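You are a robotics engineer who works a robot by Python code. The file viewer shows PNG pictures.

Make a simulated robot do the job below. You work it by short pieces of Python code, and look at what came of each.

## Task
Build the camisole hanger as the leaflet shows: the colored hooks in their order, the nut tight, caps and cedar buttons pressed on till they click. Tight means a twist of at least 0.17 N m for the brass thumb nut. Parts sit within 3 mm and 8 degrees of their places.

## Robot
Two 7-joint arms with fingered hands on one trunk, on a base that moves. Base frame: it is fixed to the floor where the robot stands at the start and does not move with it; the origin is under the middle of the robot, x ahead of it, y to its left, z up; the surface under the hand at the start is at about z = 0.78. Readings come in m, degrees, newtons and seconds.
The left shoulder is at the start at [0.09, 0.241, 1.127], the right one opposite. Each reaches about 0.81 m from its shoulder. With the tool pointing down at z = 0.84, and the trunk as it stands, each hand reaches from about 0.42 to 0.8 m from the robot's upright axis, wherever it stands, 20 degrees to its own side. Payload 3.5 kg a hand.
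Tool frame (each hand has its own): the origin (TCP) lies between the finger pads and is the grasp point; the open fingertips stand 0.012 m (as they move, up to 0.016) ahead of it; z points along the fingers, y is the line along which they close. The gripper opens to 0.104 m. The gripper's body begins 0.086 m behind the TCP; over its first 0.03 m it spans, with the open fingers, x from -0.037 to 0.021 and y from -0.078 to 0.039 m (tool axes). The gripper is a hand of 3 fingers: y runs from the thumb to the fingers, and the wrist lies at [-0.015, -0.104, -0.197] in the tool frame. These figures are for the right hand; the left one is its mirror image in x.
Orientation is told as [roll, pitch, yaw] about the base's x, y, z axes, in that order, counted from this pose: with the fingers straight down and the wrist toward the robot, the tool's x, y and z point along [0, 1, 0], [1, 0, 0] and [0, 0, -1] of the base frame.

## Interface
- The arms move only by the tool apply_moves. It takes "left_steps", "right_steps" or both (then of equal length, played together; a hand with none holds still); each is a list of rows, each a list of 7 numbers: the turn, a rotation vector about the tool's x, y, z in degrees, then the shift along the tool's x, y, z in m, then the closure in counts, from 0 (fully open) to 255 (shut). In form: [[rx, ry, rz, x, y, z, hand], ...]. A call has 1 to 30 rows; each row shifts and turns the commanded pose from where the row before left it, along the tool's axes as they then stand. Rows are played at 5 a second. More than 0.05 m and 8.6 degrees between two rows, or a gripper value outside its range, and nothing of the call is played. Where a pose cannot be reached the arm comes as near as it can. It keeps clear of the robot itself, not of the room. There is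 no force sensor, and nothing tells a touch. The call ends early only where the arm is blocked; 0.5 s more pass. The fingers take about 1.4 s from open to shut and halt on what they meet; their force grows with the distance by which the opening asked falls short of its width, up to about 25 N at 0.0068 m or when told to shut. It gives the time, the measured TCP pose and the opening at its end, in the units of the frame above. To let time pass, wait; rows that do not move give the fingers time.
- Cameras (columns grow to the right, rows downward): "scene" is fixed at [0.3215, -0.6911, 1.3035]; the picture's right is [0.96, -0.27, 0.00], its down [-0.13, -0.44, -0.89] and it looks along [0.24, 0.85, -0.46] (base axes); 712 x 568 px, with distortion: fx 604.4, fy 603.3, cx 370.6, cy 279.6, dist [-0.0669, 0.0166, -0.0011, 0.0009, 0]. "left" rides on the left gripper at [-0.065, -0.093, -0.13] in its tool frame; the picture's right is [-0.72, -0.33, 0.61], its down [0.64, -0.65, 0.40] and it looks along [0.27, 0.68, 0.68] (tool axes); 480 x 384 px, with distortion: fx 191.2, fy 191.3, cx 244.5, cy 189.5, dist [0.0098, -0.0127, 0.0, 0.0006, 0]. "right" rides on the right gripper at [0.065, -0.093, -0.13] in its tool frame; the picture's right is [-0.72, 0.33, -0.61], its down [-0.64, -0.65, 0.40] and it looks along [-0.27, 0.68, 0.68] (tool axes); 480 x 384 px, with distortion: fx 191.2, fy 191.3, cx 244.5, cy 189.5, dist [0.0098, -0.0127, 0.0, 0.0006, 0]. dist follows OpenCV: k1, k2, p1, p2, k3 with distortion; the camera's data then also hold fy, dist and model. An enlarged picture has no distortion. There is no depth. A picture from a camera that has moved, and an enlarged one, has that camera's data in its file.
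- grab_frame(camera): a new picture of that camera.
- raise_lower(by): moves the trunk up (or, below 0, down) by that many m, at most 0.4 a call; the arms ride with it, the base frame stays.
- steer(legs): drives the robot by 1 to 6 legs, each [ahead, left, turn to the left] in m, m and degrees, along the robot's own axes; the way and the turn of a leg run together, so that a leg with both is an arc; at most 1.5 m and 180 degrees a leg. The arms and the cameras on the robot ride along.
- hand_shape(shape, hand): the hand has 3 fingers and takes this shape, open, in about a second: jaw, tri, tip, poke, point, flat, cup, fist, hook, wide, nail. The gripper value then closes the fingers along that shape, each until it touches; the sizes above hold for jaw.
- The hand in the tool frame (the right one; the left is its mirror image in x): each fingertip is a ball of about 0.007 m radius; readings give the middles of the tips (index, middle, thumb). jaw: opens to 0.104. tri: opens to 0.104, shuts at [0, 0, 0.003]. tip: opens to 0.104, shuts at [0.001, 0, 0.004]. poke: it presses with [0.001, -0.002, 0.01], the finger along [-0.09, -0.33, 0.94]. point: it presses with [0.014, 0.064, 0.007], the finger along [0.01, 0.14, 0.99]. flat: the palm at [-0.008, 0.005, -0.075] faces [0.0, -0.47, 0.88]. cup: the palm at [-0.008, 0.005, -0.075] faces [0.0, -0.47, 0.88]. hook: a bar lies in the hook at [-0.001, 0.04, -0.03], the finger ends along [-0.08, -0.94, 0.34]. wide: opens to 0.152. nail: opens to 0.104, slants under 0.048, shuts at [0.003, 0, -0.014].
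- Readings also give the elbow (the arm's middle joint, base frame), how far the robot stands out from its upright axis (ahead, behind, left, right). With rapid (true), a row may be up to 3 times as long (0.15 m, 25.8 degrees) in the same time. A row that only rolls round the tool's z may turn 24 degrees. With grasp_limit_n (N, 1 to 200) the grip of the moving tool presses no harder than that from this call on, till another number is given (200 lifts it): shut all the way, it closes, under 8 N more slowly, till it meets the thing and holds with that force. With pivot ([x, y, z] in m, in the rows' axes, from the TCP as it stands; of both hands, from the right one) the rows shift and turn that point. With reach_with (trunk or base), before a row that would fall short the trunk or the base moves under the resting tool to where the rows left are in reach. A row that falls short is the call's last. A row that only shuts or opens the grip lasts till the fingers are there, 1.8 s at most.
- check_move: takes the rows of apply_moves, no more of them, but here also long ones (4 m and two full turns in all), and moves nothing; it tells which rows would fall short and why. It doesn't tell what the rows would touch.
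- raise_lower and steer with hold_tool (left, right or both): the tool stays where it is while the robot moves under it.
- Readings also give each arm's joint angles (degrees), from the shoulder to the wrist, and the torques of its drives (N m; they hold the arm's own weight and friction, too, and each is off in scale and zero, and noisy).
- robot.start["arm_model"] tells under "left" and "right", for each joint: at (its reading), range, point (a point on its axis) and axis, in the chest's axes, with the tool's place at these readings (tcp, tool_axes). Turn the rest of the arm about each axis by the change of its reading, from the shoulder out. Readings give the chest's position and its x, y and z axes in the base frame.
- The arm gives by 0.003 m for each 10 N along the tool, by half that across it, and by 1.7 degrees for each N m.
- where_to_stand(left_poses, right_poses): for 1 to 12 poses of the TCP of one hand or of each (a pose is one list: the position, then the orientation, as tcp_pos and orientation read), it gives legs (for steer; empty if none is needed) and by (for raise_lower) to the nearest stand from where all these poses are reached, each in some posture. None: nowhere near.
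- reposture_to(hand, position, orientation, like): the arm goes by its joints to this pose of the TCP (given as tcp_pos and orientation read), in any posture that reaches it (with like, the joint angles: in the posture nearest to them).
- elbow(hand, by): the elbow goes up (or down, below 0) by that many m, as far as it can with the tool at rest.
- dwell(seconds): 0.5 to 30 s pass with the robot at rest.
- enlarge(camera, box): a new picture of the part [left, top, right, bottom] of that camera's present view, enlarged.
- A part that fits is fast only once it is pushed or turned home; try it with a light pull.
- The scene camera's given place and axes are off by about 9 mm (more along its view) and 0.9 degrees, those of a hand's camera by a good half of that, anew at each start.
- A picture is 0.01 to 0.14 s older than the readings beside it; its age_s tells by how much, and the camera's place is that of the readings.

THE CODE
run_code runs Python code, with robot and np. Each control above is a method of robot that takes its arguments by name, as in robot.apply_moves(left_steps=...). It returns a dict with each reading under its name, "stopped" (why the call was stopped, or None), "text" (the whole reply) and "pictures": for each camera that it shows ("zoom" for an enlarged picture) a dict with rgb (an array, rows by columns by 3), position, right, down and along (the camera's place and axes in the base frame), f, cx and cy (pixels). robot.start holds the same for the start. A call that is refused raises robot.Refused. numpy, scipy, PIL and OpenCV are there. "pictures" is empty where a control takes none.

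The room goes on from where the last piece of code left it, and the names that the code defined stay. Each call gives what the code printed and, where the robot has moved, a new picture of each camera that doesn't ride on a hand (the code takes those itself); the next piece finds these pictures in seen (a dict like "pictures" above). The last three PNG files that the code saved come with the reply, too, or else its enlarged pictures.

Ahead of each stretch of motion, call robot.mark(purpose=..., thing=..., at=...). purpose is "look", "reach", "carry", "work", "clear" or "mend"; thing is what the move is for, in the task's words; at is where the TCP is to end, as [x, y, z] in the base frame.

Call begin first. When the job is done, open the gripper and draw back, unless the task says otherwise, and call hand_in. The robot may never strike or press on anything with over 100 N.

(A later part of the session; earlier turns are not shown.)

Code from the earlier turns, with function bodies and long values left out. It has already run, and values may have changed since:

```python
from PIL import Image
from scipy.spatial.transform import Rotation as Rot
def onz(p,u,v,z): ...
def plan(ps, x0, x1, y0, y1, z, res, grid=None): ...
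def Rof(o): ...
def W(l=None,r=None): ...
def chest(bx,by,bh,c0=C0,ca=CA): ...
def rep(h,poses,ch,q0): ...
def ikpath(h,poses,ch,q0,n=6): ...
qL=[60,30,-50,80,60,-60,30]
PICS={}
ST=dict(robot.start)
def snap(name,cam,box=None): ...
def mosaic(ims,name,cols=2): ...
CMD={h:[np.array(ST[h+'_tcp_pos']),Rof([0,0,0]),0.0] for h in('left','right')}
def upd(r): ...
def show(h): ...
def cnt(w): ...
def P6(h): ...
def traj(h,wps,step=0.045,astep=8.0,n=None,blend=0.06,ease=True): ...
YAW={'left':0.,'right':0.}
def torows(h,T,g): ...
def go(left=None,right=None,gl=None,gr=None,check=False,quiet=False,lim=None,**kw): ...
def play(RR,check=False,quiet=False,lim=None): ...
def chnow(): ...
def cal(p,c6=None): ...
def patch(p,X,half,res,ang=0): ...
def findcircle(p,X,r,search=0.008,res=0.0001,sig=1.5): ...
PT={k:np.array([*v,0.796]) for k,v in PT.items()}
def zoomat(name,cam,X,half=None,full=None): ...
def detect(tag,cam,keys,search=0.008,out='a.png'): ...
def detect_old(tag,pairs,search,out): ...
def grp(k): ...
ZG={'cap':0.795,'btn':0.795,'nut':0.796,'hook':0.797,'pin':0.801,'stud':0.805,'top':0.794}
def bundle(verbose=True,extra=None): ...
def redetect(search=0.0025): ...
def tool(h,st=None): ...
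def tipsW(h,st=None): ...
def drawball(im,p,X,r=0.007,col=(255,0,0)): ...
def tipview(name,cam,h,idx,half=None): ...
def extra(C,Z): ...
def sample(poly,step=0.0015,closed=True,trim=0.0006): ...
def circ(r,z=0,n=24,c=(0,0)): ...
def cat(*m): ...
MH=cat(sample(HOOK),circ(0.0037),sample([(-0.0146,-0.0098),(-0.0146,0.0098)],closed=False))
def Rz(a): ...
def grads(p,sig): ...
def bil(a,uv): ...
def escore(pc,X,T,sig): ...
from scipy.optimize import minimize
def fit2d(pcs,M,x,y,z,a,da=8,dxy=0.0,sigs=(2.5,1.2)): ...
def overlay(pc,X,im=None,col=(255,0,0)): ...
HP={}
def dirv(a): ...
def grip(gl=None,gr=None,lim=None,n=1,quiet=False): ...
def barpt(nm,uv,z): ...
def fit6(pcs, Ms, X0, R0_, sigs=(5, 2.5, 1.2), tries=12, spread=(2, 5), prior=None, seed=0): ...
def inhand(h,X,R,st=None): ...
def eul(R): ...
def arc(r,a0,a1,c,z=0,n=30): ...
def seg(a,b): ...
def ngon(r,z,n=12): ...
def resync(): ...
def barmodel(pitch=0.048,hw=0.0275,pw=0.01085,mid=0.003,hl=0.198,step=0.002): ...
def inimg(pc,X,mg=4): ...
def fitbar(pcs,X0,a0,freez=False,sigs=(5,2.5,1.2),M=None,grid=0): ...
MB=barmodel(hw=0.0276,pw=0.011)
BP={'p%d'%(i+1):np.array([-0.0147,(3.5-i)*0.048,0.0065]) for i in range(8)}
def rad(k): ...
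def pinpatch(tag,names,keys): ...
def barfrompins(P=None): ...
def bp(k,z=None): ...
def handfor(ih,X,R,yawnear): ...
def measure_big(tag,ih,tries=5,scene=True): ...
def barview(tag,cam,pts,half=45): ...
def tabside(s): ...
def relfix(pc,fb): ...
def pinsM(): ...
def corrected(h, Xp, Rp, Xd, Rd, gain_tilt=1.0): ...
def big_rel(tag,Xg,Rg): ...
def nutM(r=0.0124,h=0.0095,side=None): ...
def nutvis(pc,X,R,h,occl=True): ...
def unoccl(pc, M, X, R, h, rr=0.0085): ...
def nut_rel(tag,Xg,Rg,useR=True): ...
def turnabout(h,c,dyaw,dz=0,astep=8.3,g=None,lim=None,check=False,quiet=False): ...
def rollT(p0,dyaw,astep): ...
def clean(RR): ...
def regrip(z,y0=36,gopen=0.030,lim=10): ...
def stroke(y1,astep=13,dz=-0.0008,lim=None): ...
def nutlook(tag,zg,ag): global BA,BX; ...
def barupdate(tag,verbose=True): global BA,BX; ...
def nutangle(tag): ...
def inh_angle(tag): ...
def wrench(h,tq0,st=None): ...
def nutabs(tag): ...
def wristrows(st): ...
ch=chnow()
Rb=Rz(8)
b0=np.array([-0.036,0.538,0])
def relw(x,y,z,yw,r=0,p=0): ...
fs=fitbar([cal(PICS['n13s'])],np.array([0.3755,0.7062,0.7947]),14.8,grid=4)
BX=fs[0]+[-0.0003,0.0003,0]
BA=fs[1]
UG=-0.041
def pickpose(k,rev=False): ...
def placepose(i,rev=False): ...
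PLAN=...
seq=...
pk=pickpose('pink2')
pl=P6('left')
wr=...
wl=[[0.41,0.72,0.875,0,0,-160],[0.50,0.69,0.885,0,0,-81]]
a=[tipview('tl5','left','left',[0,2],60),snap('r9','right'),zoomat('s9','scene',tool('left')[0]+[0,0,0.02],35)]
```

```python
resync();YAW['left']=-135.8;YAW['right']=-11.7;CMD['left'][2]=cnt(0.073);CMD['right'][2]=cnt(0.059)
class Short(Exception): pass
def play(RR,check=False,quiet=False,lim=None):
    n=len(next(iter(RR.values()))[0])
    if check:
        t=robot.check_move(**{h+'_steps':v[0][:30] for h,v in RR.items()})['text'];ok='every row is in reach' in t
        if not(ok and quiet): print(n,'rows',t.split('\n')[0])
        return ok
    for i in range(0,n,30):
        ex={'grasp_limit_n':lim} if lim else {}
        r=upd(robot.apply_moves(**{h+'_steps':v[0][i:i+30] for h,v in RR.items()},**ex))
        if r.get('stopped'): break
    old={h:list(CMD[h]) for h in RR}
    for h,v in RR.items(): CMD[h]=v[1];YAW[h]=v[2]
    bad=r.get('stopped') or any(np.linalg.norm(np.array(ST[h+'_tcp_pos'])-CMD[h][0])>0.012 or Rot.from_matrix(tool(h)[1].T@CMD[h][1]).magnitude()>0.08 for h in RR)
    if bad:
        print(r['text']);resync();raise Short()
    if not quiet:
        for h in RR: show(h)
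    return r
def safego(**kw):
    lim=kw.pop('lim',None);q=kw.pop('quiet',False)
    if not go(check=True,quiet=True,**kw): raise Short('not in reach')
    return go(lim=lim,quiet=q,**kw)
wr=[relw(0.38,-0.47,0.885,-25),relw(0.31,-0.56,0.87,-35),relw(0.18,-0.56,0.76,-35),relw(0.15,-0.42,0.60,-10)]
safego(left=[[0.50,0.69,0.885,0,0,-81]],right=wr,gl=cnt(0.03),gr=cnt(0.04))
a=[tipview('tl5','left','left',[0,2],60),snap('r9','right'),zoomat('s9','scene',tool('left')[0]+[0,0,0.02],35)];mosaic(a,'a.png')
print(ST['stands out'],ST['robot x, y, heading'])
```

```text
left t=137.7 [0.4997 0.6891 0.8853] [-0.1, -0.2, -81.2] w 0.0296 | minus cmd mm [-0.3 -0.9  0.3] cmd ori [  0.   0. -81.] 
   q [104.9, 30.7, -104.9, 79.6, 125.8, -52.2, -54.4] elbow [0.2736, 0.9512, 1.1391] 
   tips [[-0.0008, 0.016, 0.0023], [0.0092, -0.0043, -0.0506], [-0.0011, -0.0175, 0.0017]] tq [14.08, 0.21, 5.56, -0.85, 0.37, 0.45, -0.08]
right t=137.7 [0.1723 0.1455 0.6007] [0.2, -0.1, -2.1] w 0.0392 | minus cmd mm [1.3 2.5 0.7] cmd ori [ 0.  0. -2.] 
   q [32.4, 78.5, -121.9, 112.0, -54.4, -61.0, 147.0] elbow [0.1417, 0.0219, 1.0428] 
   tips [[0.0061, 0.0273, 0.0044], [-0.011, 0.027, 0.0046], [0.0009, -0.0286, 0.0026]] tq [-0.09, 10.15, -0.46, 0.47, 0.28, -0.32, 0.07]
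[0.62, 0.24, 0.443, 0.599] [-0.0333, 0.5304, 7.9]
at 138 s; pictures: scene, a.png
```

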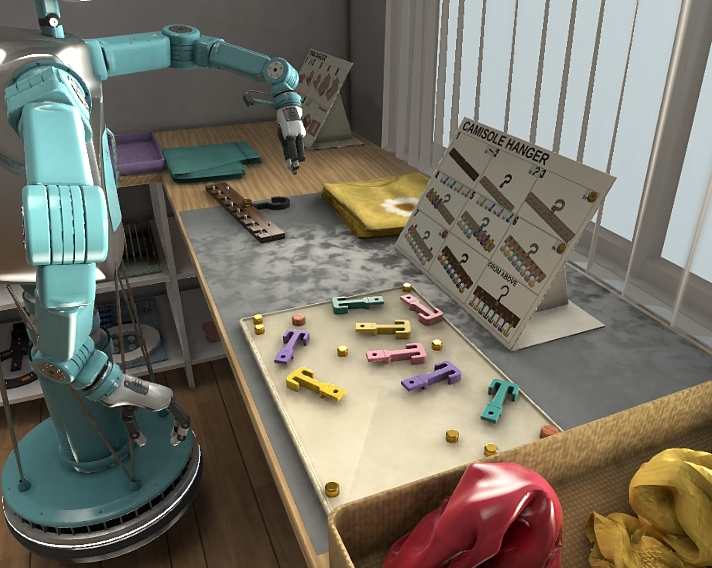

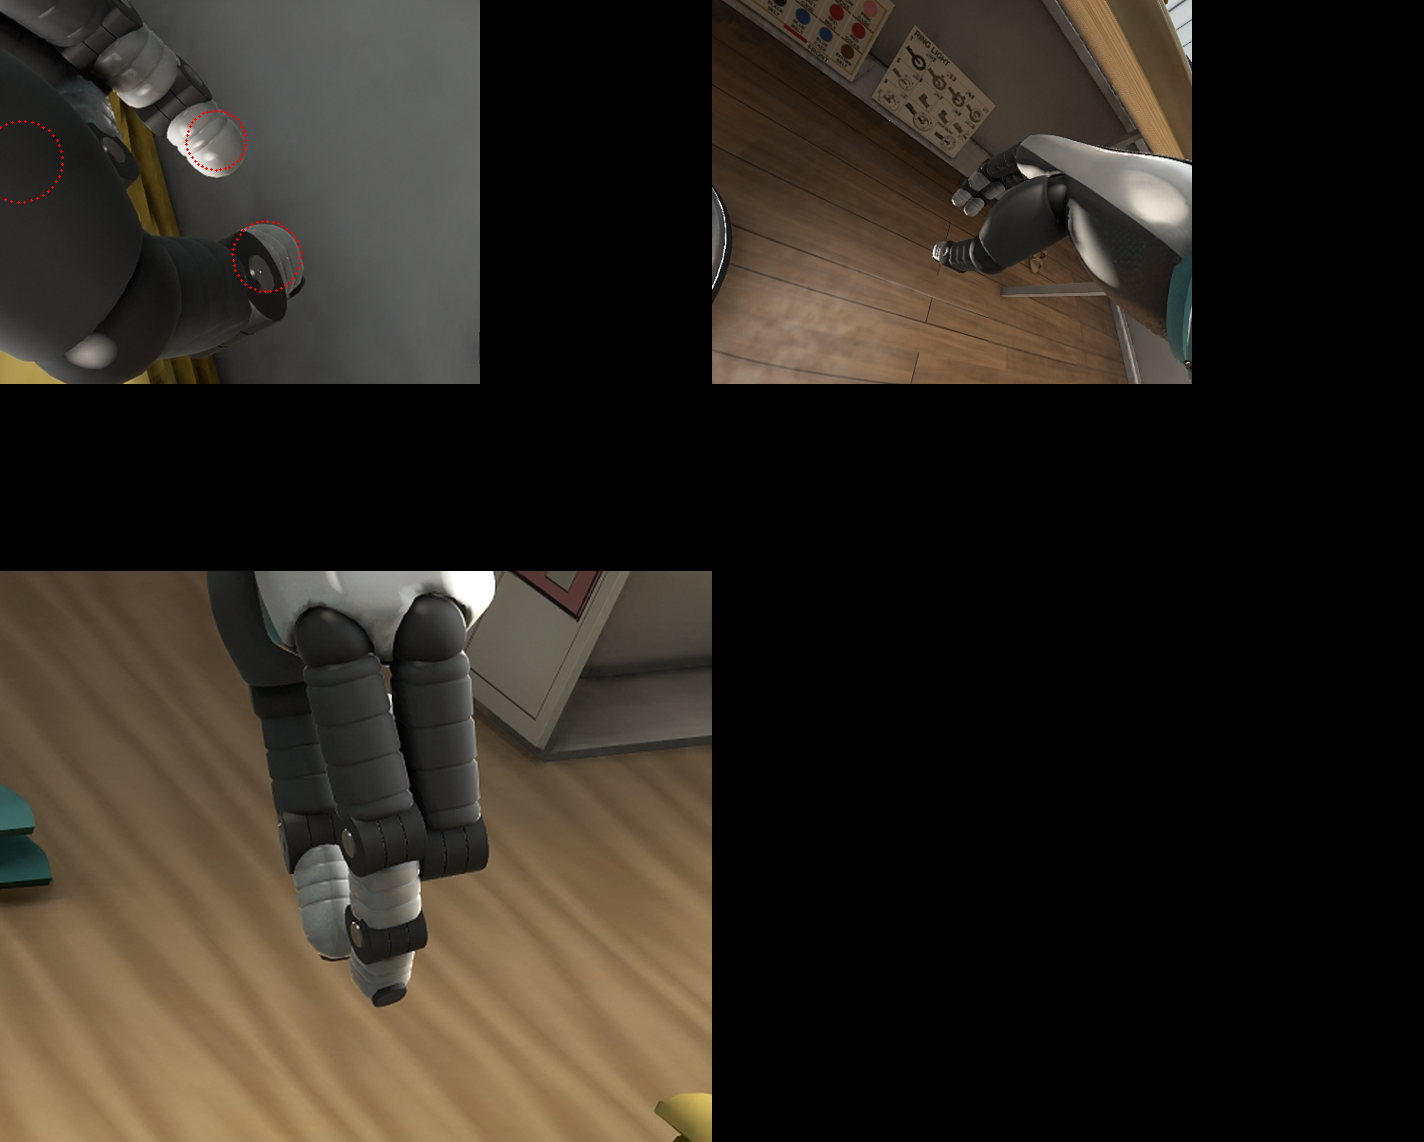

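```python
p=cal(PICS['r9']);print([onz(p,*uv,0) for uv in[(405,330),(420,380),(292,291)]])
a=zoomat('s10','scene',BX,45);b=snap('r9z','right',[280,230,480,384]);mosaic([a,b],'a.png')
fs=fitbar([cal(a)],BX,BA,grid=2);print(fs)
```

```text
[array([ 0.7586, -2.0139,  0.    ]), array([ 0.4504, -2.1491,  0.    ]), array([ 0.4573, -0.5875,  0.    ])]
(array([0.3729, 0.7053, 0.7947]), np.float64(15.709531629031524), np.float64(3.8642739209296817))
at 138 s; pictures: a.png
```

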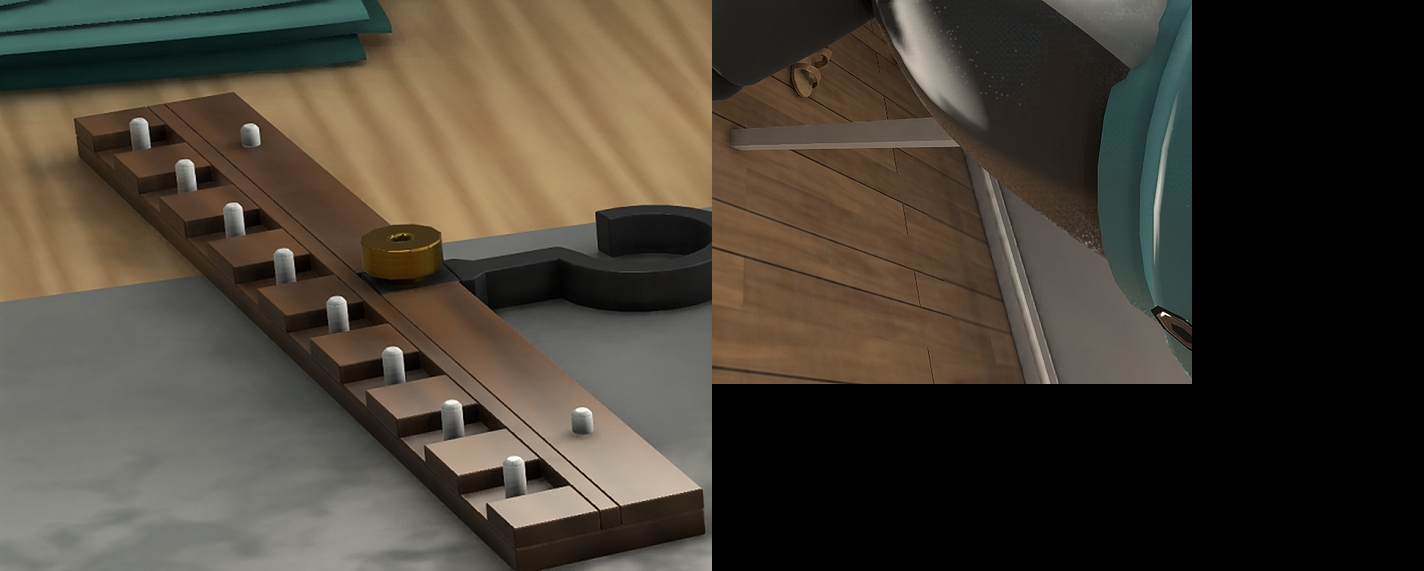

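```python
BX=fs[0]+[-0.0003,0.0003,0];BA=fs[1]
r=upd(robot.steer(legs=[[0.022,-0.525,-13]]));resync();print(ST['robot x, y, heading'],ST['chest position']);show('left')
def measure_hook(k,tag,scene=True,show_=False):
    X,a=HP[k];pcs=[cal(zoomat(tag+'h','left',X-0.033*dirv(a),55))]
    X1,a1,s=fit2d(pcs,unoccl(pcs[0],MH,X,Rz(a),'left'),X[0],X[1],ZG['hook'],a,da=2,dxy=0.0021);print(k,'hand',np.round((X1-X)*1000,1),round(a1-a,1),round(s,2))
    ims=[overlay(pcs[0],MH[0]@Rz(a1).T+X1)]
    return X1,a1,ims
for k in HP: HP[k]=(PT[k].copy()+[0,0.0003,0],HP[k][1])
X1,a1,ims=measure_hook('pink2','h1a');mosaic(ims,'a.png')
pk=pickpose('pink2');pp=placepose(1)
up=lambda p,dz:[p[0],p[1],p[2]+dz,*p[3:]]
go(left=[up(pk,0.03),pk,up(pk,0.06),[0.50,0.45,0.88,0,0,5],up(pp,0.06),pp],check=True,astep=20,step=0.1)
```

```text
[-0.0011, 0.0058, -4.7] [0.0683, 0.0006, 1.1321]
left t=140.9 [0.5581 0.0396 0.8863] [0.0, -0.1, -94.0] w 0.0299 | minus cmd mm [0. 0. 0.] cmd ori [  0.   -0.1 -94. ] 
   q [104.9, 30.7, -104.9, 79.5, 125.8, -52.3, -54.5] elbow [0.3935, 0.3431, 1.1374] 
   tips [[-0.0002, 0.0218, 0.0042], [0.009, -0.0037, -0.047], [-0.0004, -0.0223, 0.0036]] tq [13.76, 0.28, 5.94, -1.02, 0.41, 0.46, -0.06]
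pink2 hand [ 0.9 -0.5  0. ] 0.1 4.16
14 rows every row is in reach
at 141 s; pictures: scene, a.png
```

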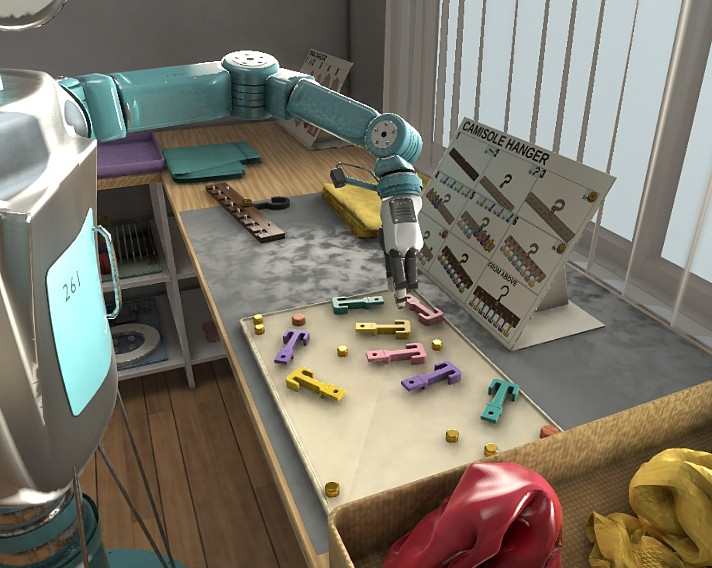

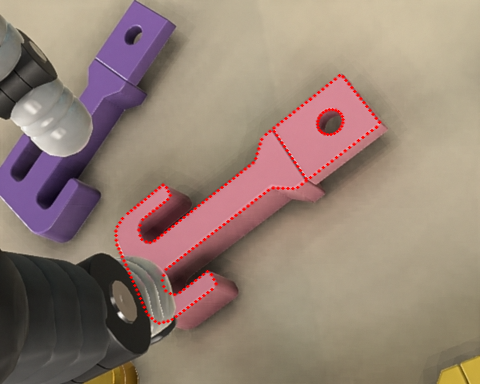

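```python
CMD['left'][0]=CMD['left'][0]-np.array([0.0009,-0.0005,0])
safego(left=[up(pk,0.03),pk],step=0.02,blend=0.02,gl=cnt(0.026),quiet=True)
grip(gl=255,lim=9)
def hookvis(pc,X,R,seated=False):
    d=R.T@(pc['position']-X);s=1 if d[1]>0 else -1;m=[MH]
    if not seated: m.append(tabside(s))
    m+=[seg((-0.0525,s*0.0187,-0.013),(-0.070,s*0.0187,-0.013)),seg((-0.0525,s*0.0187,0),(-0.0525,s*0.0187,-0.013)),seg((-0.026,s*0.005,-0.013),(-0.05,s*0.005,-0.013))]
    return unoccl(pc,cat(*m),X,R,'left',rr=0.009)
def hook_inhand(tag,X0,R0_,scene=True,tries=3):
    pcs=[cal(zoomat(tag+'h','left',X0+R0_@[-0.025,0,-0.004],55))]
    if scene: pcs.append(cal(zoomat(tag+'s','scene',X0+R0_@[-0.033,0,0],36)))
    Ms=[hookvis(p,X0,R0_) for p in pcs];X,R,s=fit6(pcs,Ms,X0,R0_,tries=tries,spread=(1,2));ih=inhand('left',X,R)
    print('hook',X,eul(R),round(s,2),'in hand',np.round(ih[0]*1000,1),eul(ih[1]))
    return ih,[overlay(p,M[0]@R.T+X) for p,M in zip(pcs,Ms)]
IH,ims=hook_inhand('h1b',HP['pink2'][0],Rz(HP['pink2'][1]))
robot.mark(purpose='carry',thing='pink hook (first from the left)',at=[float(v) for v in pp[:3]])
safego(left=[up(pk,0.03)],step=0.015)
pt,Rt=tool('left');IH,ims2=hook_inhand('h1c',pt+Rt@IH[0],Rt@IH[1]);mosaic(ims+ims2,'a.png')
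```

```text
left t=144.9 [0.5573 0.0123 0.8012] [-0.1, -0.1, -94.0] w 0.0076 | minus cmd mm [-0.7  0.4 -0.8] cmd ori [  0.    0.  -94.3] 
   q [95.0, 24.0, -105.8, 71.6, 123.5, -46.2, -58.8] elbow [0.4032, 0.3084, 1.0911] 
   tips [[-0.0006, 0.0098, 0.0037], [0.0078, -0.004, -0.0528], [0.001, -0.0099, 0.0036]] tq [14.29, -0.03, 5.2, -0.88, 0.34, 0.33, -0.01]
hook [0.5172 0.0161 0.8026] [  0.1  -0.4 172.5] 2.3 in hand [-40.3  -1.   -1.3] [-180.     0.3 -176.5]
left t=146.0 [0.558  0.0127 0.8315] [0.0, -0.1, -94.0] w 0.0077 | minus cmd mm [-0.   0.8 -0.5] cmd ori [  0.    0.  -94.3] 
   q [98.0, 25.4, -104.7, 74.2, 123.0, -48.2, -56.1] elbow [0.4017, 0.3151, 1.1067] 
   tips [[-0.0006, 0.0098, 0.0037], [0.0084, -0.0029, -0.0588], [0.001, -0.0099, 0.0036]] tq [14.42, 0.5, 5.47, -1.02, 0.47, 0.26, -0.02]
hook [0.5176 0.017  0.8312] [ -0.7  -1.1 173.5] 2.68 in hand [-40.6  -1.4   0.3] [ 179.2    1.1 -177.5]
at 146 s; pictures: scene, a.png
```

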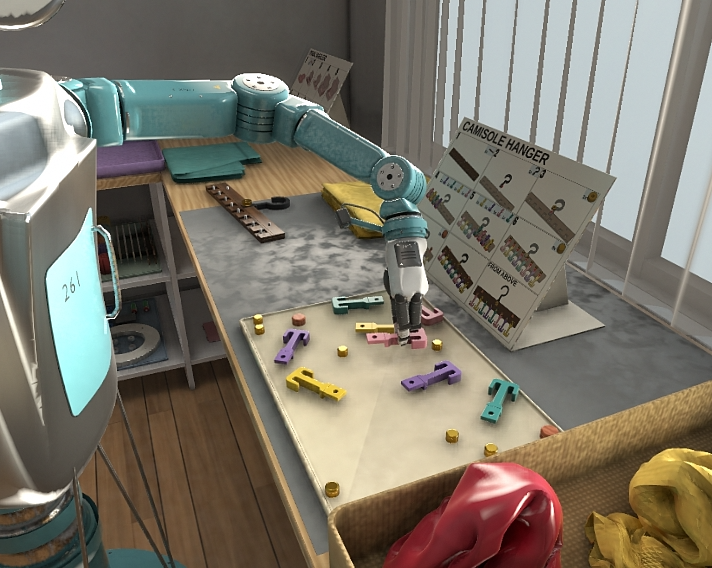

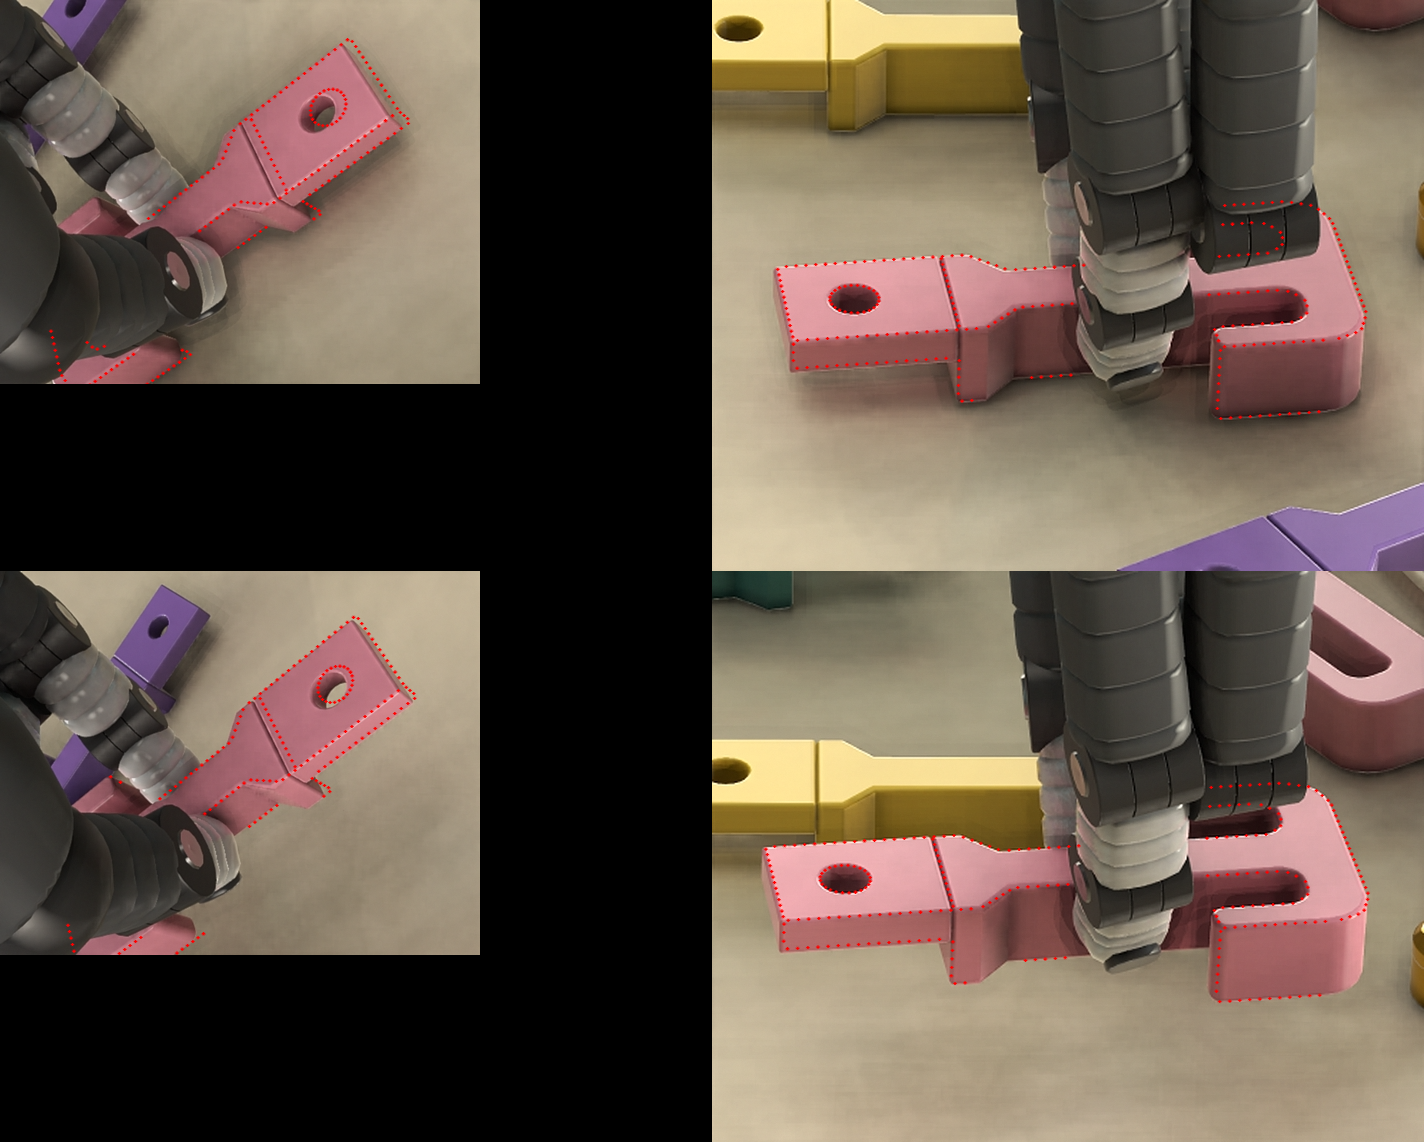

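```python
def hook_rel(tag,i,Xg,Rg,seated=False):
    a=BP['p%d'%i][1];full=cal(snap('_f','left'))
    pr=cal(zoomat(tag+'h','left',Xg+Rg@[-0.015,0,-0.004],48,full));ps=cal(zoomat(tag+'s','scene',Xg+Rg@[-0.025,0,-0.004],30))
    pb=[cal(p) for p in [zoomat(tag+'b%d'%j,'left',BX+Rz(BA)@np.array(q),48,full) for j,q in enumerate([(0.008,a-0.04,0),(0.012,min(a+0.025,0.185),0)])] if p]
    fb=fitbar(pb,BX,BA,freez=True,grid=2);fs=fitbar([ps,cal(zoomat(tag+'s2','scene',BX+Rz(BA)@[0,-0.1 if i<5 else 0.08,0],30))],BX,BA,grid=1)
    print('bar hand',np.round((fb[0]-BX)*1000,1),round(fb[1]-BA,2),round(fb[2],2),'scene',np.round((fs[0]-BX)*1000,1),round(fs[1]-BA,2),round(fs[2],2))
    pcs=[relfix(pr,fb),relfix(ps,fs)];Ms=[hookvis(p,Xg,Rg,seated) for p in(pr,ps)]
    X2,R2,s=fit6(pcs,Ms,Xg,Rg,tries=4,spread=(1,1.5));print('hook to pin (b,a,z) mm',np.round(Rz(-BA)@(X2-bp('p%d'%i,0))*1000,1),eul(Rz(-BA)@R2),round(s,2))
    ims=[overlay(p,np.vstack([M[0]@R2.T+X2,pinsM()[0]@Rz(BA).T+BX])) for p,M in zip(pcs,Ms)]+[overlay(relfix(pb[0],fb),MB[0]@Rz(BA).T+BX)]
    return X2,R2,ims
ZH=0.0145
def carry_hook(i,IH,yawnear,mid=None):
    H=handfor(IH,bp('p%d'%i,ZH),Rz(BA),yawnear);H[3:5]=0;H[:3]=bp('p%d'%i,ZH)-Rof(H[3:])@IH[0]
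    p=P6('left');p[5]=YAW['left'];mid=mid or [0.52,(p[1]+H[1])/2-0.02,0.885,0,0,(p[5]+H[5])/2]
    wp=[[p[0],p[1],0.875,0,0,p[5]],mid,[H[0],H[1],H[2]+0.06,0,0,H[5]],H]
    safego(left=wp,blend=0.045)
carry_hook(1,IH,105)
pt,Rt=tool('left');XH,RH,ims=hook_rel('h1d',1,pt+Rt@IH[0],Rt@IH[1]);mosaic(ims,'a.png')
```

```text
left t=152.2 [0.2743 0.854  0.8096] [0.2, -0.2, 108.1] w 0.0068 | minus cmd mm [0.6 2.1 0.1] cmd ori [  0.    0.  108.2] 
   q [123.3, 93.9, -144.5, 44.5, 73.0, -53.5, 80.4] elbow [0.1386, 0.5355, 1.1069] 
   tips [[-0.0006, 0.0098, 0.0037], [0.0084, -0.0029, -0.0588], [-0.0008, -0.0101, 0.0037]] tq [1.44, -5.51, 3.39, -2.73, -0.56, 0.31, 0.02]
bar hand [ 1.8 -2.9  4.2] -0.2 2.81 scene [ 0.2 -0.5  0. ] -0.03 3.72
hook to pin (b,a,z) mm [ 1.2  1.8 18.2] [-1.  -4.   0.7] 2.93
at 152 s; pictures: scene, a.png
```

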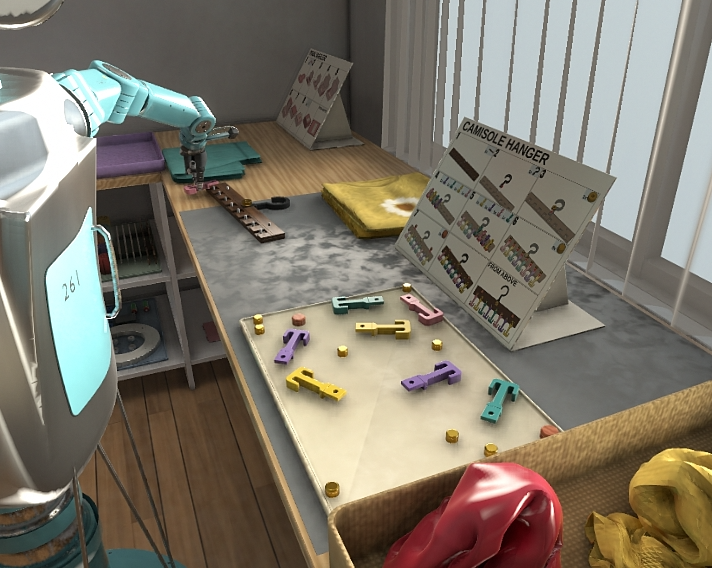

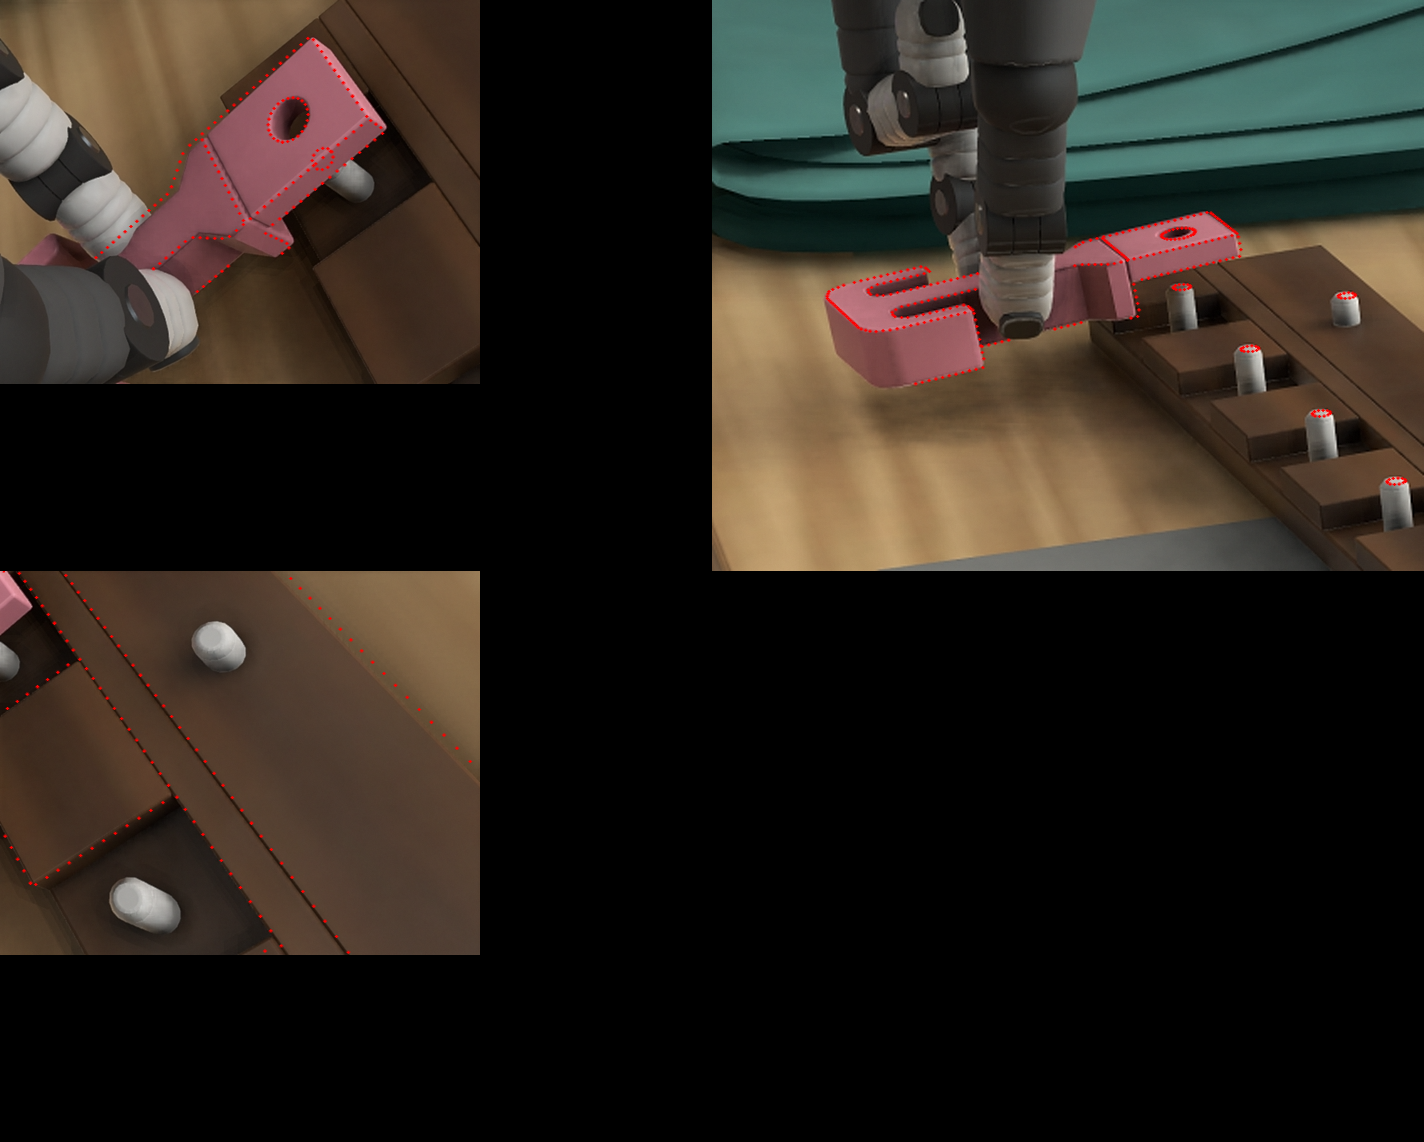

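```python
MBP=cat(MB,*[circ(0.0018,BP[k][2],16,BP[k][:2]) for k in BP if k!='stud'])
def fitbar(pcs,X0,a0,freez=False,sigs=(5,2.5,1.2),M=None,grid=0,mask=None):
    M=M or MBP;W0=M[0]@Rz(a0).T+X0;mk=[inimg(pc,W0,12)&(mask(pc,W0) if mask else True) for pc in pcs]
    piv=np.vstack([W0[m] for m in mk]).mean(0);piv[2]=X0[2]
    def pose(v):
        return piv+Rz(v[2]*0.5)@(X0-piv)+np.array([v[0],v[1],v[3] if freez else 0])/1000,a0+v[2]*0.5
    def sc(v,sig):
        Xc,a=pose(v);R=Rz(a);X=M[0]@R.T+Xc;T=M[1]@R.T
        return -np.concatenate([escore(pc,X[m],T[m],sig) for pc,m in zip(pcs,mk) if m.any()]).mean()+(0.02*v[3]**2 if freez else 0)
    v=np.zeros(4 if freez else 3)
    if grid: v=np.array(min(([i,j,k]+[0]*freez for i in np.arange(-grid,grid+.1,0.7) for j in np.arange(-grid,grid+.1,0.7) for k in(-1,0,1)),key=lambda v:sc(v,sigs[0])),float)
    for sig in sigs: v=minimize(sc,v,args=(sig,),method='Nelder-Mead',options=dict(initial_simplex=np.vstack([v,v+np.eye(len(v))*0.1*sig]),xatol=0.02,fatol=1e-4)).x
    return *pose(v),-sc(v,sigs[-1])
XH,RH,ims=hook_rel('h1e',1,XH,RH);mosaic(ims,'a.png')
```

```text
bar hand [ 1.5 -2.1  3.1] -0.18 2.44 scene [ 0.1 -0.4  0. ] -0.03 3.71
hook to pin (b,a,z) mm [ 1.1  1.6 18.3] [-1.  -3.9  1.1] 3.03
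at 152 s; pictures: a.png
```

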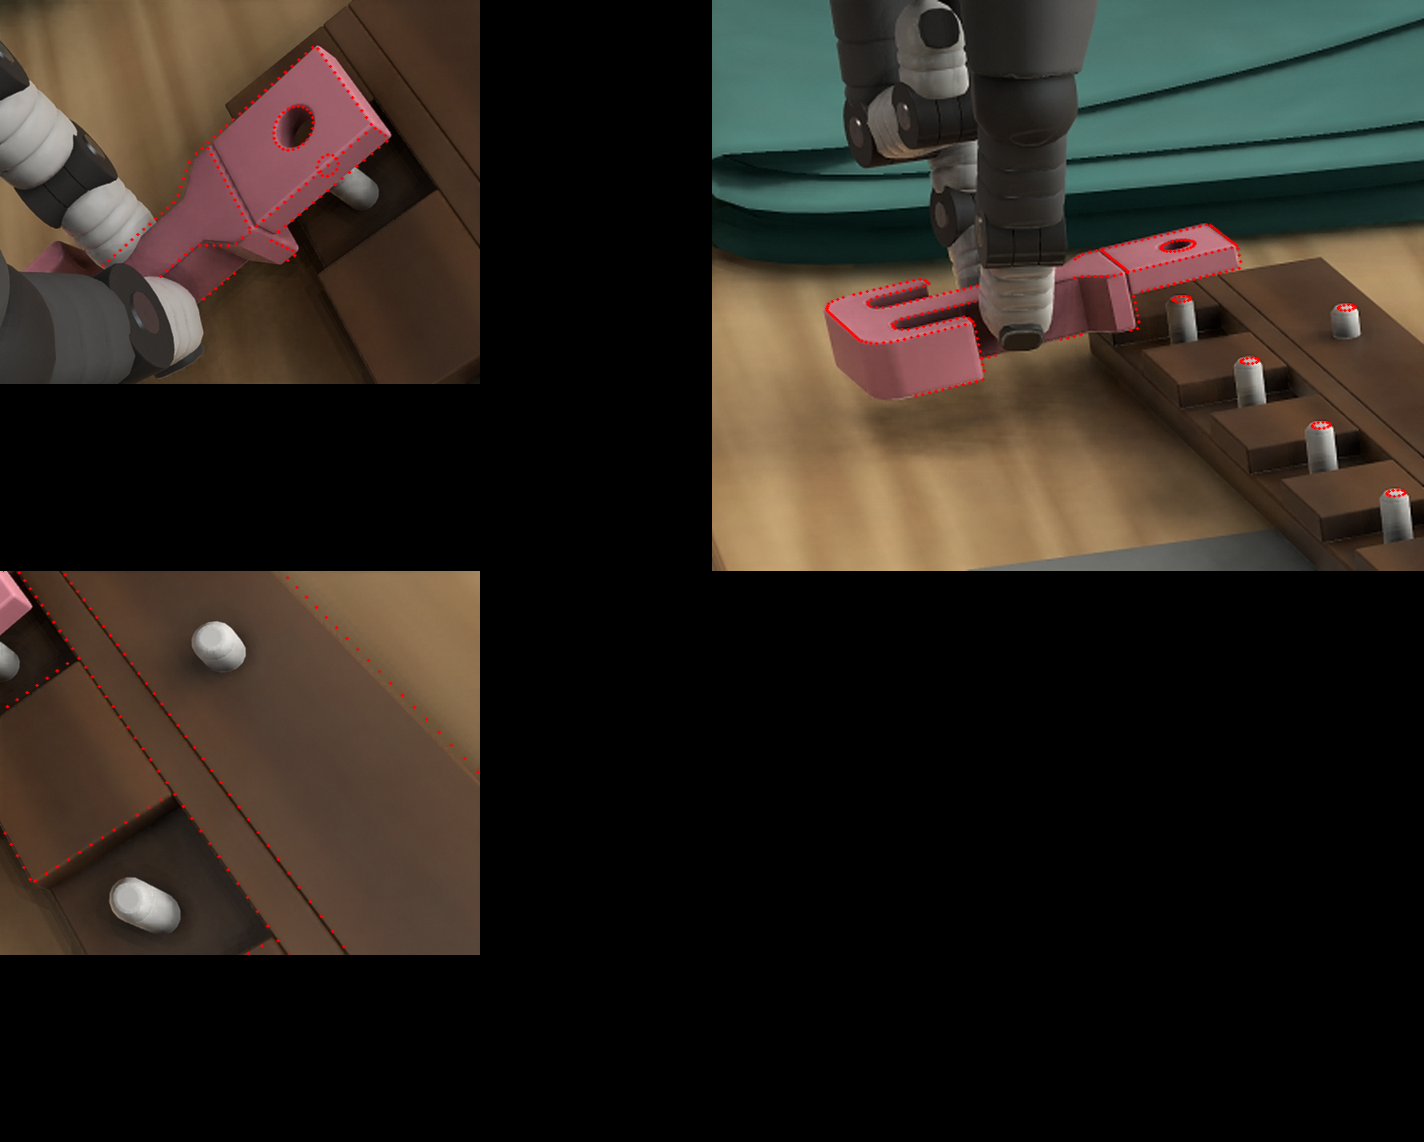

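```python
def hook_rel(tag,i,Xg,Rg,seated=False):
    global BX,BA
    a=BP['p%d'%i][1];full=cal(snap('_f','left'))
    pr=cal(zoomat(tag+'h','left',Xg+Rg@[-0.015,0,-0.004],48,full));ps=cal(zoomat(tag+'s','scene',Xg+Rg@[-0.025,0,-0.004],30))
    pb=[cal(p) for p in [zoomat(tag+'b%d'%j,'left',BX+Rz(BA)@np.array(q),48,full) for j,q in enumerate([(0.008,max(a-0.04,-0.185),0),(0.012,min(a+0.025,0.185),0)])] if p]
    fb=fitbar(pb,BX,BA,grid=2.1);fs=fitbar([ps,cal(zoomat(tag+'s2','scene',BX+Rz(BA)@[0,-0.1 if i<6 else 0.05,0],30))],BX,BA,grid=0.7)
    print('bar hand',np.round((fb[0]-BX)*1000,1),round(fb[1]-BA,2),round(fb[2],2),'scene',np.round((fs[0]-BX)*1000,1),round(fs[1]-BA,2),round(fs[2],2))
    pcs=[relfix(pr,fb),relfix(ps,fs)];Ms=[hookvis(p,Xg,Rg,seated) for p in(pr,ps)]
    X2,R2,s=fit6(pcs,Ms,Xg,Rg,tries=4,spread=(1,1.5));print('hook to pin (b,a,z) mm',np.round(Rz(-BA)@(X2-bp('p%d'%i,0))*1000,1),eul(Rz(-BA)@R2),round(s,2))
    ims=[overlay(p,np.vstack([M[0]@R2.T+X2,pinsM()[0]@Rz(BA).T+BX])) for p,M in zip(pcs,Ms)]+[overlay(relfix(pb[0],fb),MB[0]@Rz(BA).T+BX)]
    return X2,R2,ims
def lower_hook(i,XH,RH):
    A=corrected('left',XH,RH,bp('p%d'%i,0.0128),Rz(BA));p=P6('left');p[5]=YAW['left']
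    T=[p+(A-p)*0.6,A]+[A-[0,0,d,0,0,0] for d in(0.001,0.004,0.0075,0.011,0.0133)]
    play({'left':torows('left',np.array(T),None)})
XH,RH,ims=hook_rel('h1f',1,XH,RH)
lower_hook(1,XH,RH)
XH,RH,ims2=hook_rel('h1g',1,bp('p1',0),Rz(BA),True);mosaic([ims[2]]+ims2[:2],'a.png')
```

```text
bar hand [ 0.9 -1.2  0. ] -0.18 2.38 scene [ 0.1 -0.3  0. ] -0.03 3.71
hook to pin (b,a,z) mm [ 1.1  2.8 18.1] [-0.8 -4.   1.3] 3.41
left t=153.9 [0.2742 0.8511 0.7956] [3.9, -0.8, 106.6] w 0.0075 | minus cmd mm [1.2 1.3 1.8] cmd ori [  4.   -0.8 106.9] 
   q [109.2, 86.8, -147.8, 40.3, 87.7, -48.4, 79.0] elbow [0.1683, 0.5294, 1.1071] 
   tips [[-0.0006, 0.0098, 0.0037], [0.0084, -0.0029, -0.0588], [-0.0008, -0.0101, 0.0037]] tq [3.1, -1.38, 1.99, -3.51, -0.31, 0.06, 0.02]
bar hand [ 0.3 -0.5  0. ] -0.12 2.56 scene [ 0.2 -0.4  0. ] -0.05 3.78
hook to pin (b,a,z) mm [ 0.6 -0.2 -0.3] [ 0.6 -0.3  0.8] 3.52
at 154 s; pictures: scene, a.png
```

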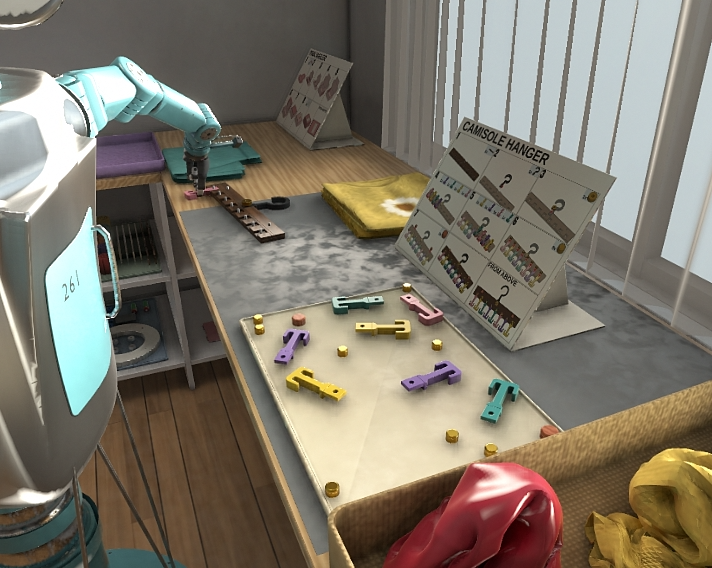

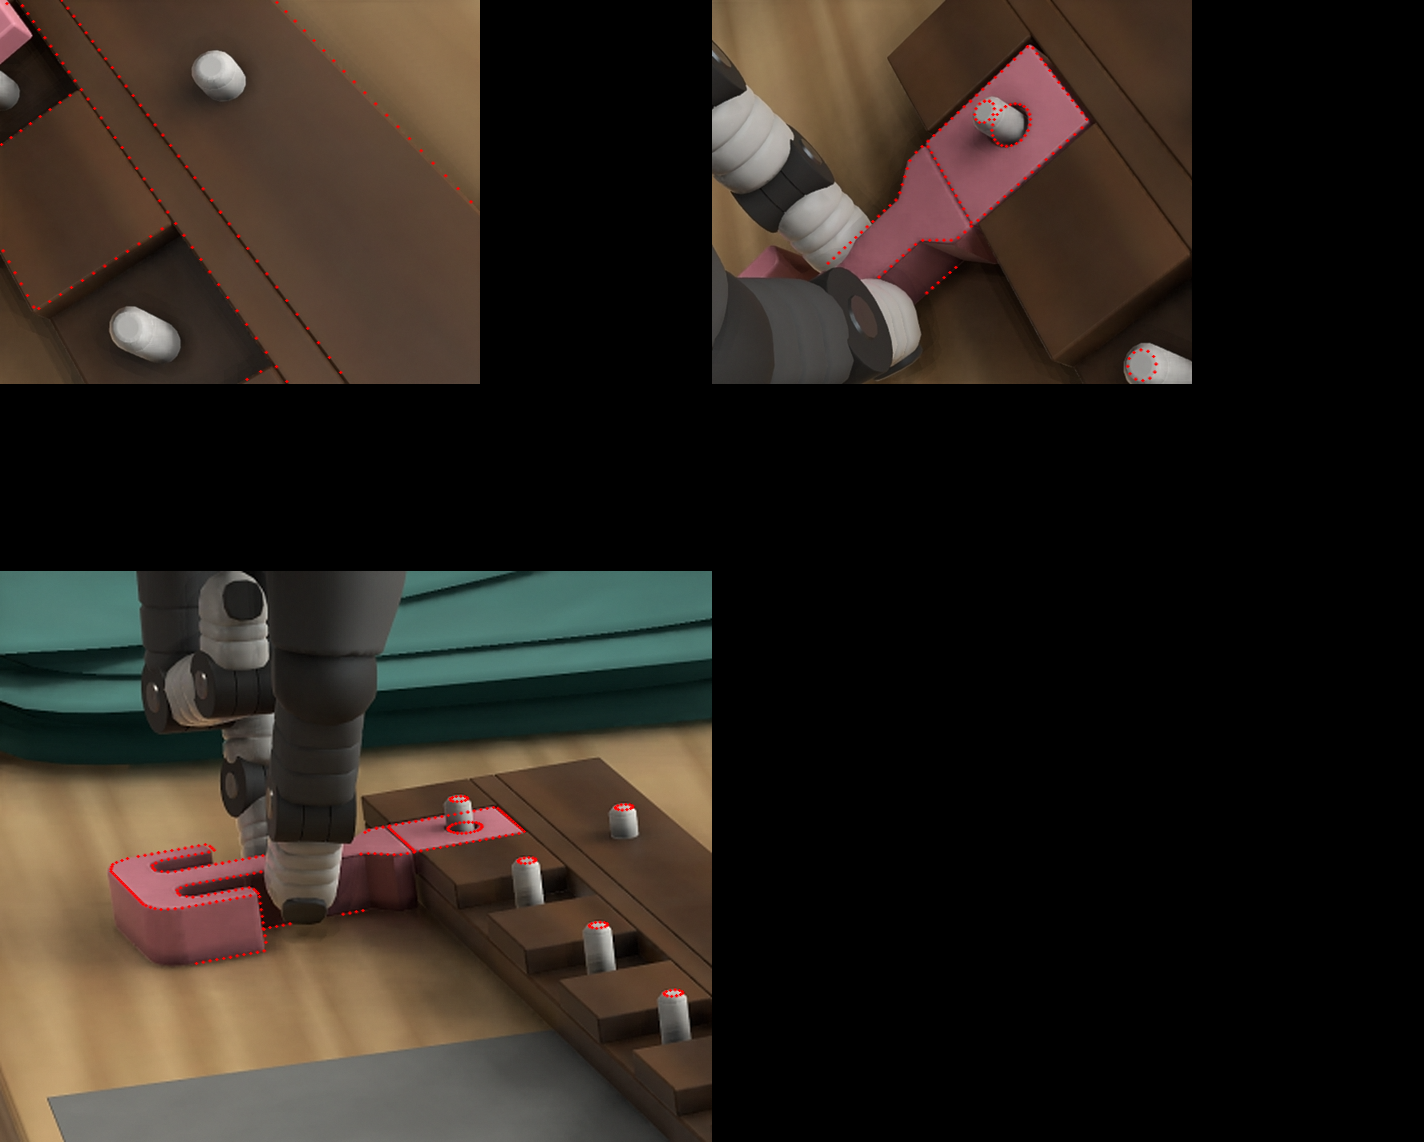

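```python
UG=-0.0425
def cur():
    p=P6('left');p[5]=YAW['left'];return p
def goto_hook(k,name,rev=False,release=True):
    pk=pickpose(k,rev);p=cur()
    if release:
        robot.mark(purpose='clear',thing=LAST[0],at=[float(p[0]),float(p[1]),0.86]);grip(gl=cnt(0.021),quiet=True)
    robot.mark(purpose='reach',thing=name,at=[float(v) for v in pk[:3]]);LAST[0]=name
    mid=[0.51,(p[1]+pk[1])/2,0.885,0,0,(p[5]+pk[5])/2]
    wp=[[p[0],p[1],0.865,0,0,p[5]],mid,up(pk,0.075),up(pk,0.028)]
    T=traj('left',wp,blend=0.045);G=np.interp(np.arange(len(T)),[0,4,8],[cnt(0.021),cnt(0.021),cnt(0.026)])
    RR={'left':torows('left',T,G)}
    if not play(RR,check=True,quiet=True): raise Short('no reach')
    play(RR)
def grab_hook(k,tag,rev=False):
    X1,a1,ims=measure_hook(k,tag);pt,Rt=tool('left');g=X1+UG*dirv(a1)
    err=(pt-CMD['left'][0]);err[2]=0
    pk=pickpose(k,rev);pk[:2]=(g-err)[:2];pk[5]+=a1-HP[k][1];print('aim shift',np.round((np.array(pk[:2])-P6('left')[:2])*1000,1))
    safego(left=[up(pk,0.018),pk],step=0.012,blend=0.005,quiet=True);grip(gl=255,lim=9)
    X0=HP[k][0];R0_=Rz(HP[k][1]);pc=cal(zoomat(tag+'g','left',X0+R0_@[-0.025-0.02*rev,0,-0.004],60))
    X,a,s=fit2d([pc],hookvis(pc,X0,R0_),X0[0],X0[1],ZG['hook'],HP[k][1],da=5,dxy=0.0028);ih=inhand('left',X,Rz(a));print('in hand',np.round(ih[0]*1000,1),eul(ih[1]),round(s,2))
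    return ih,ims+[overlay(pc,MH[0]@Rz(a).T+X)]
LAST=['pink hook (first from the left)']
goto_hook('yel1','yellow hook (second from the left)')
IH,ims=grab_hook('yel1','h2a')
robot.mark(purpose='carry',thing=LAST[0],at=[float(v) for v in placepose(2)[:3]])
carry_hook(2,IH,105)
pt,Rt=tool('left');XH,RH,ims2=hook_rel('h2d',2,pt+Rt@IH[0],Rt@IH[1]);mosaic([ims[1]]+ims2,'a.png')
```

```text
left t=162.3 [0.5599 0.0833 0.8281] [0.0, 0.1, -105.5] w 0.0272 | minus cmd mm [-0.6 -1.6 -1.9] cmd ori [   0.     0.  -105.5] 
   q [93.7, 31.9, -97.8, 70.4, 124.4, -62.5, -74.6] elbow [0.3858, 0.3498, 1.0922] 
   tips [[-0.0001, 0.0204, 0.0045], [0.0087, -0.0043, -0.047], [-0.0006, -0.0203, 0.0024]] tq [14.49, 1.03, 5.17, -0.28, 0.42, 0.26, 0.02]
yel1 hand [ 1.2 -0.4  0. ] 0.6 3.57
aim shift [1.9 1.7]
left t=165.3 [0.5605 0.086  0.8019] [0.0, 0.1, -105.0] w 0.0075 | minus cmd mm [-1.8 -0.6 -0.1] cmd ori [   0.     0.  -104.8] 
   q [90.3, 31.0, -97.4, 67.5, 123.6, -61.2, -76.9] elbow [0.3852, 0.3438, 1.0766] 
   tips [[-0.0016, 0.0096, 0.0039], [0.008, -0.0048, -0.0516], [-0.0001, -0.0112, 0.0036]] tq [14.15, 0.66, 5.26, -0.51, 0.48, 0.18, 0.01]
in hand [-42.4  -3.9  -0.1] [-179.9   -0.  -177.5] 3.25
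left t=172.5 [0.2842 0.8061 0.809 ] [0.0, 0.1, 107.7] w 0.0001 | minus cmd mm [ 0.  -1.3 -0.1] cmd ori [  0.    0.  108.2] 
   q [113.0, 102.4, -123.5, 65.4, 57.0, -64.6, 91.6] elbow [0.1004, 0.5364, 1.0999] 
   tips [[-0.0023, 0.0043, 0.004], [0.0086, -0.0024, -0.0585], [0.0009, -0.0063, 0.0024]] tq [1.3, -2.57, 4.65, -1.32, -0.6, 0.08, -0.01]
bar hand [-1.1  0.6  0. ] -0.07 2.79 scene [ 0.3 -0.2  0. ] -0.09 3.72
hook to pin (b,a,z) mm [-5.6 -8.3 15.7] [-18.9   3.5   7.4] 2.03
Traceback (most recent call last):
  File "code69", line 29, in <module>
    pt,Rt=tool('left');XH,RH,ims2=hook_rel('h2d',2,pt+Rt@IH[0],Rt@IH[1]);mosaic([ims[1]]+ims2,'a.png')
                                  ~~~~~~~~^^^^^^^^^^^^^^^^^^^^^^^^^^^^^^
  File "code68", line 11, in hook_rel
    ims=[overlay(p,np.vstack([M[0]@R2.T+X2,pinsM()[0]@Rz(BA).T+BX])) for p,M in zip(pcs,Ms)]+[overlay(relfix(pb[0],fb),MB[0]@Rz(BA).T+BX)]
         ~~~~~~~^^^^^^^^^^^^^^^^^^^^^^^^^^^^^^^^^^^^^^^^^^^^^^^^^^^^
  File "code20", line 41, in overlay
    for u in proj(pc,X): cv2.circle(im,(int(round(u[0]*8)),int(round(u[1]*8))),8,col,-1,cv2.LINE_AA,3)
                         ~~~~~~~~~~^^^^^^^^^^^^^^^^^^^^^^^^^^^^^^^^^^^^^^^^^^^^^^^^^^^^^^^^^^^^^^^^^^^
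cv2.error: OpenCV(4.12.0) :-1: error: (-5:Bad argument) in function 'circle'
> Overload resolution failed:
>  - Can't parse 'center'. Sequence item with index 0 has a wrong type
>  - Can't parse 'center'. Sequence item with index 0 has a wrong type
at 172 s; pictures: scene, 595_zoom.png, 596_zoom.png, 598_zoom.png
```

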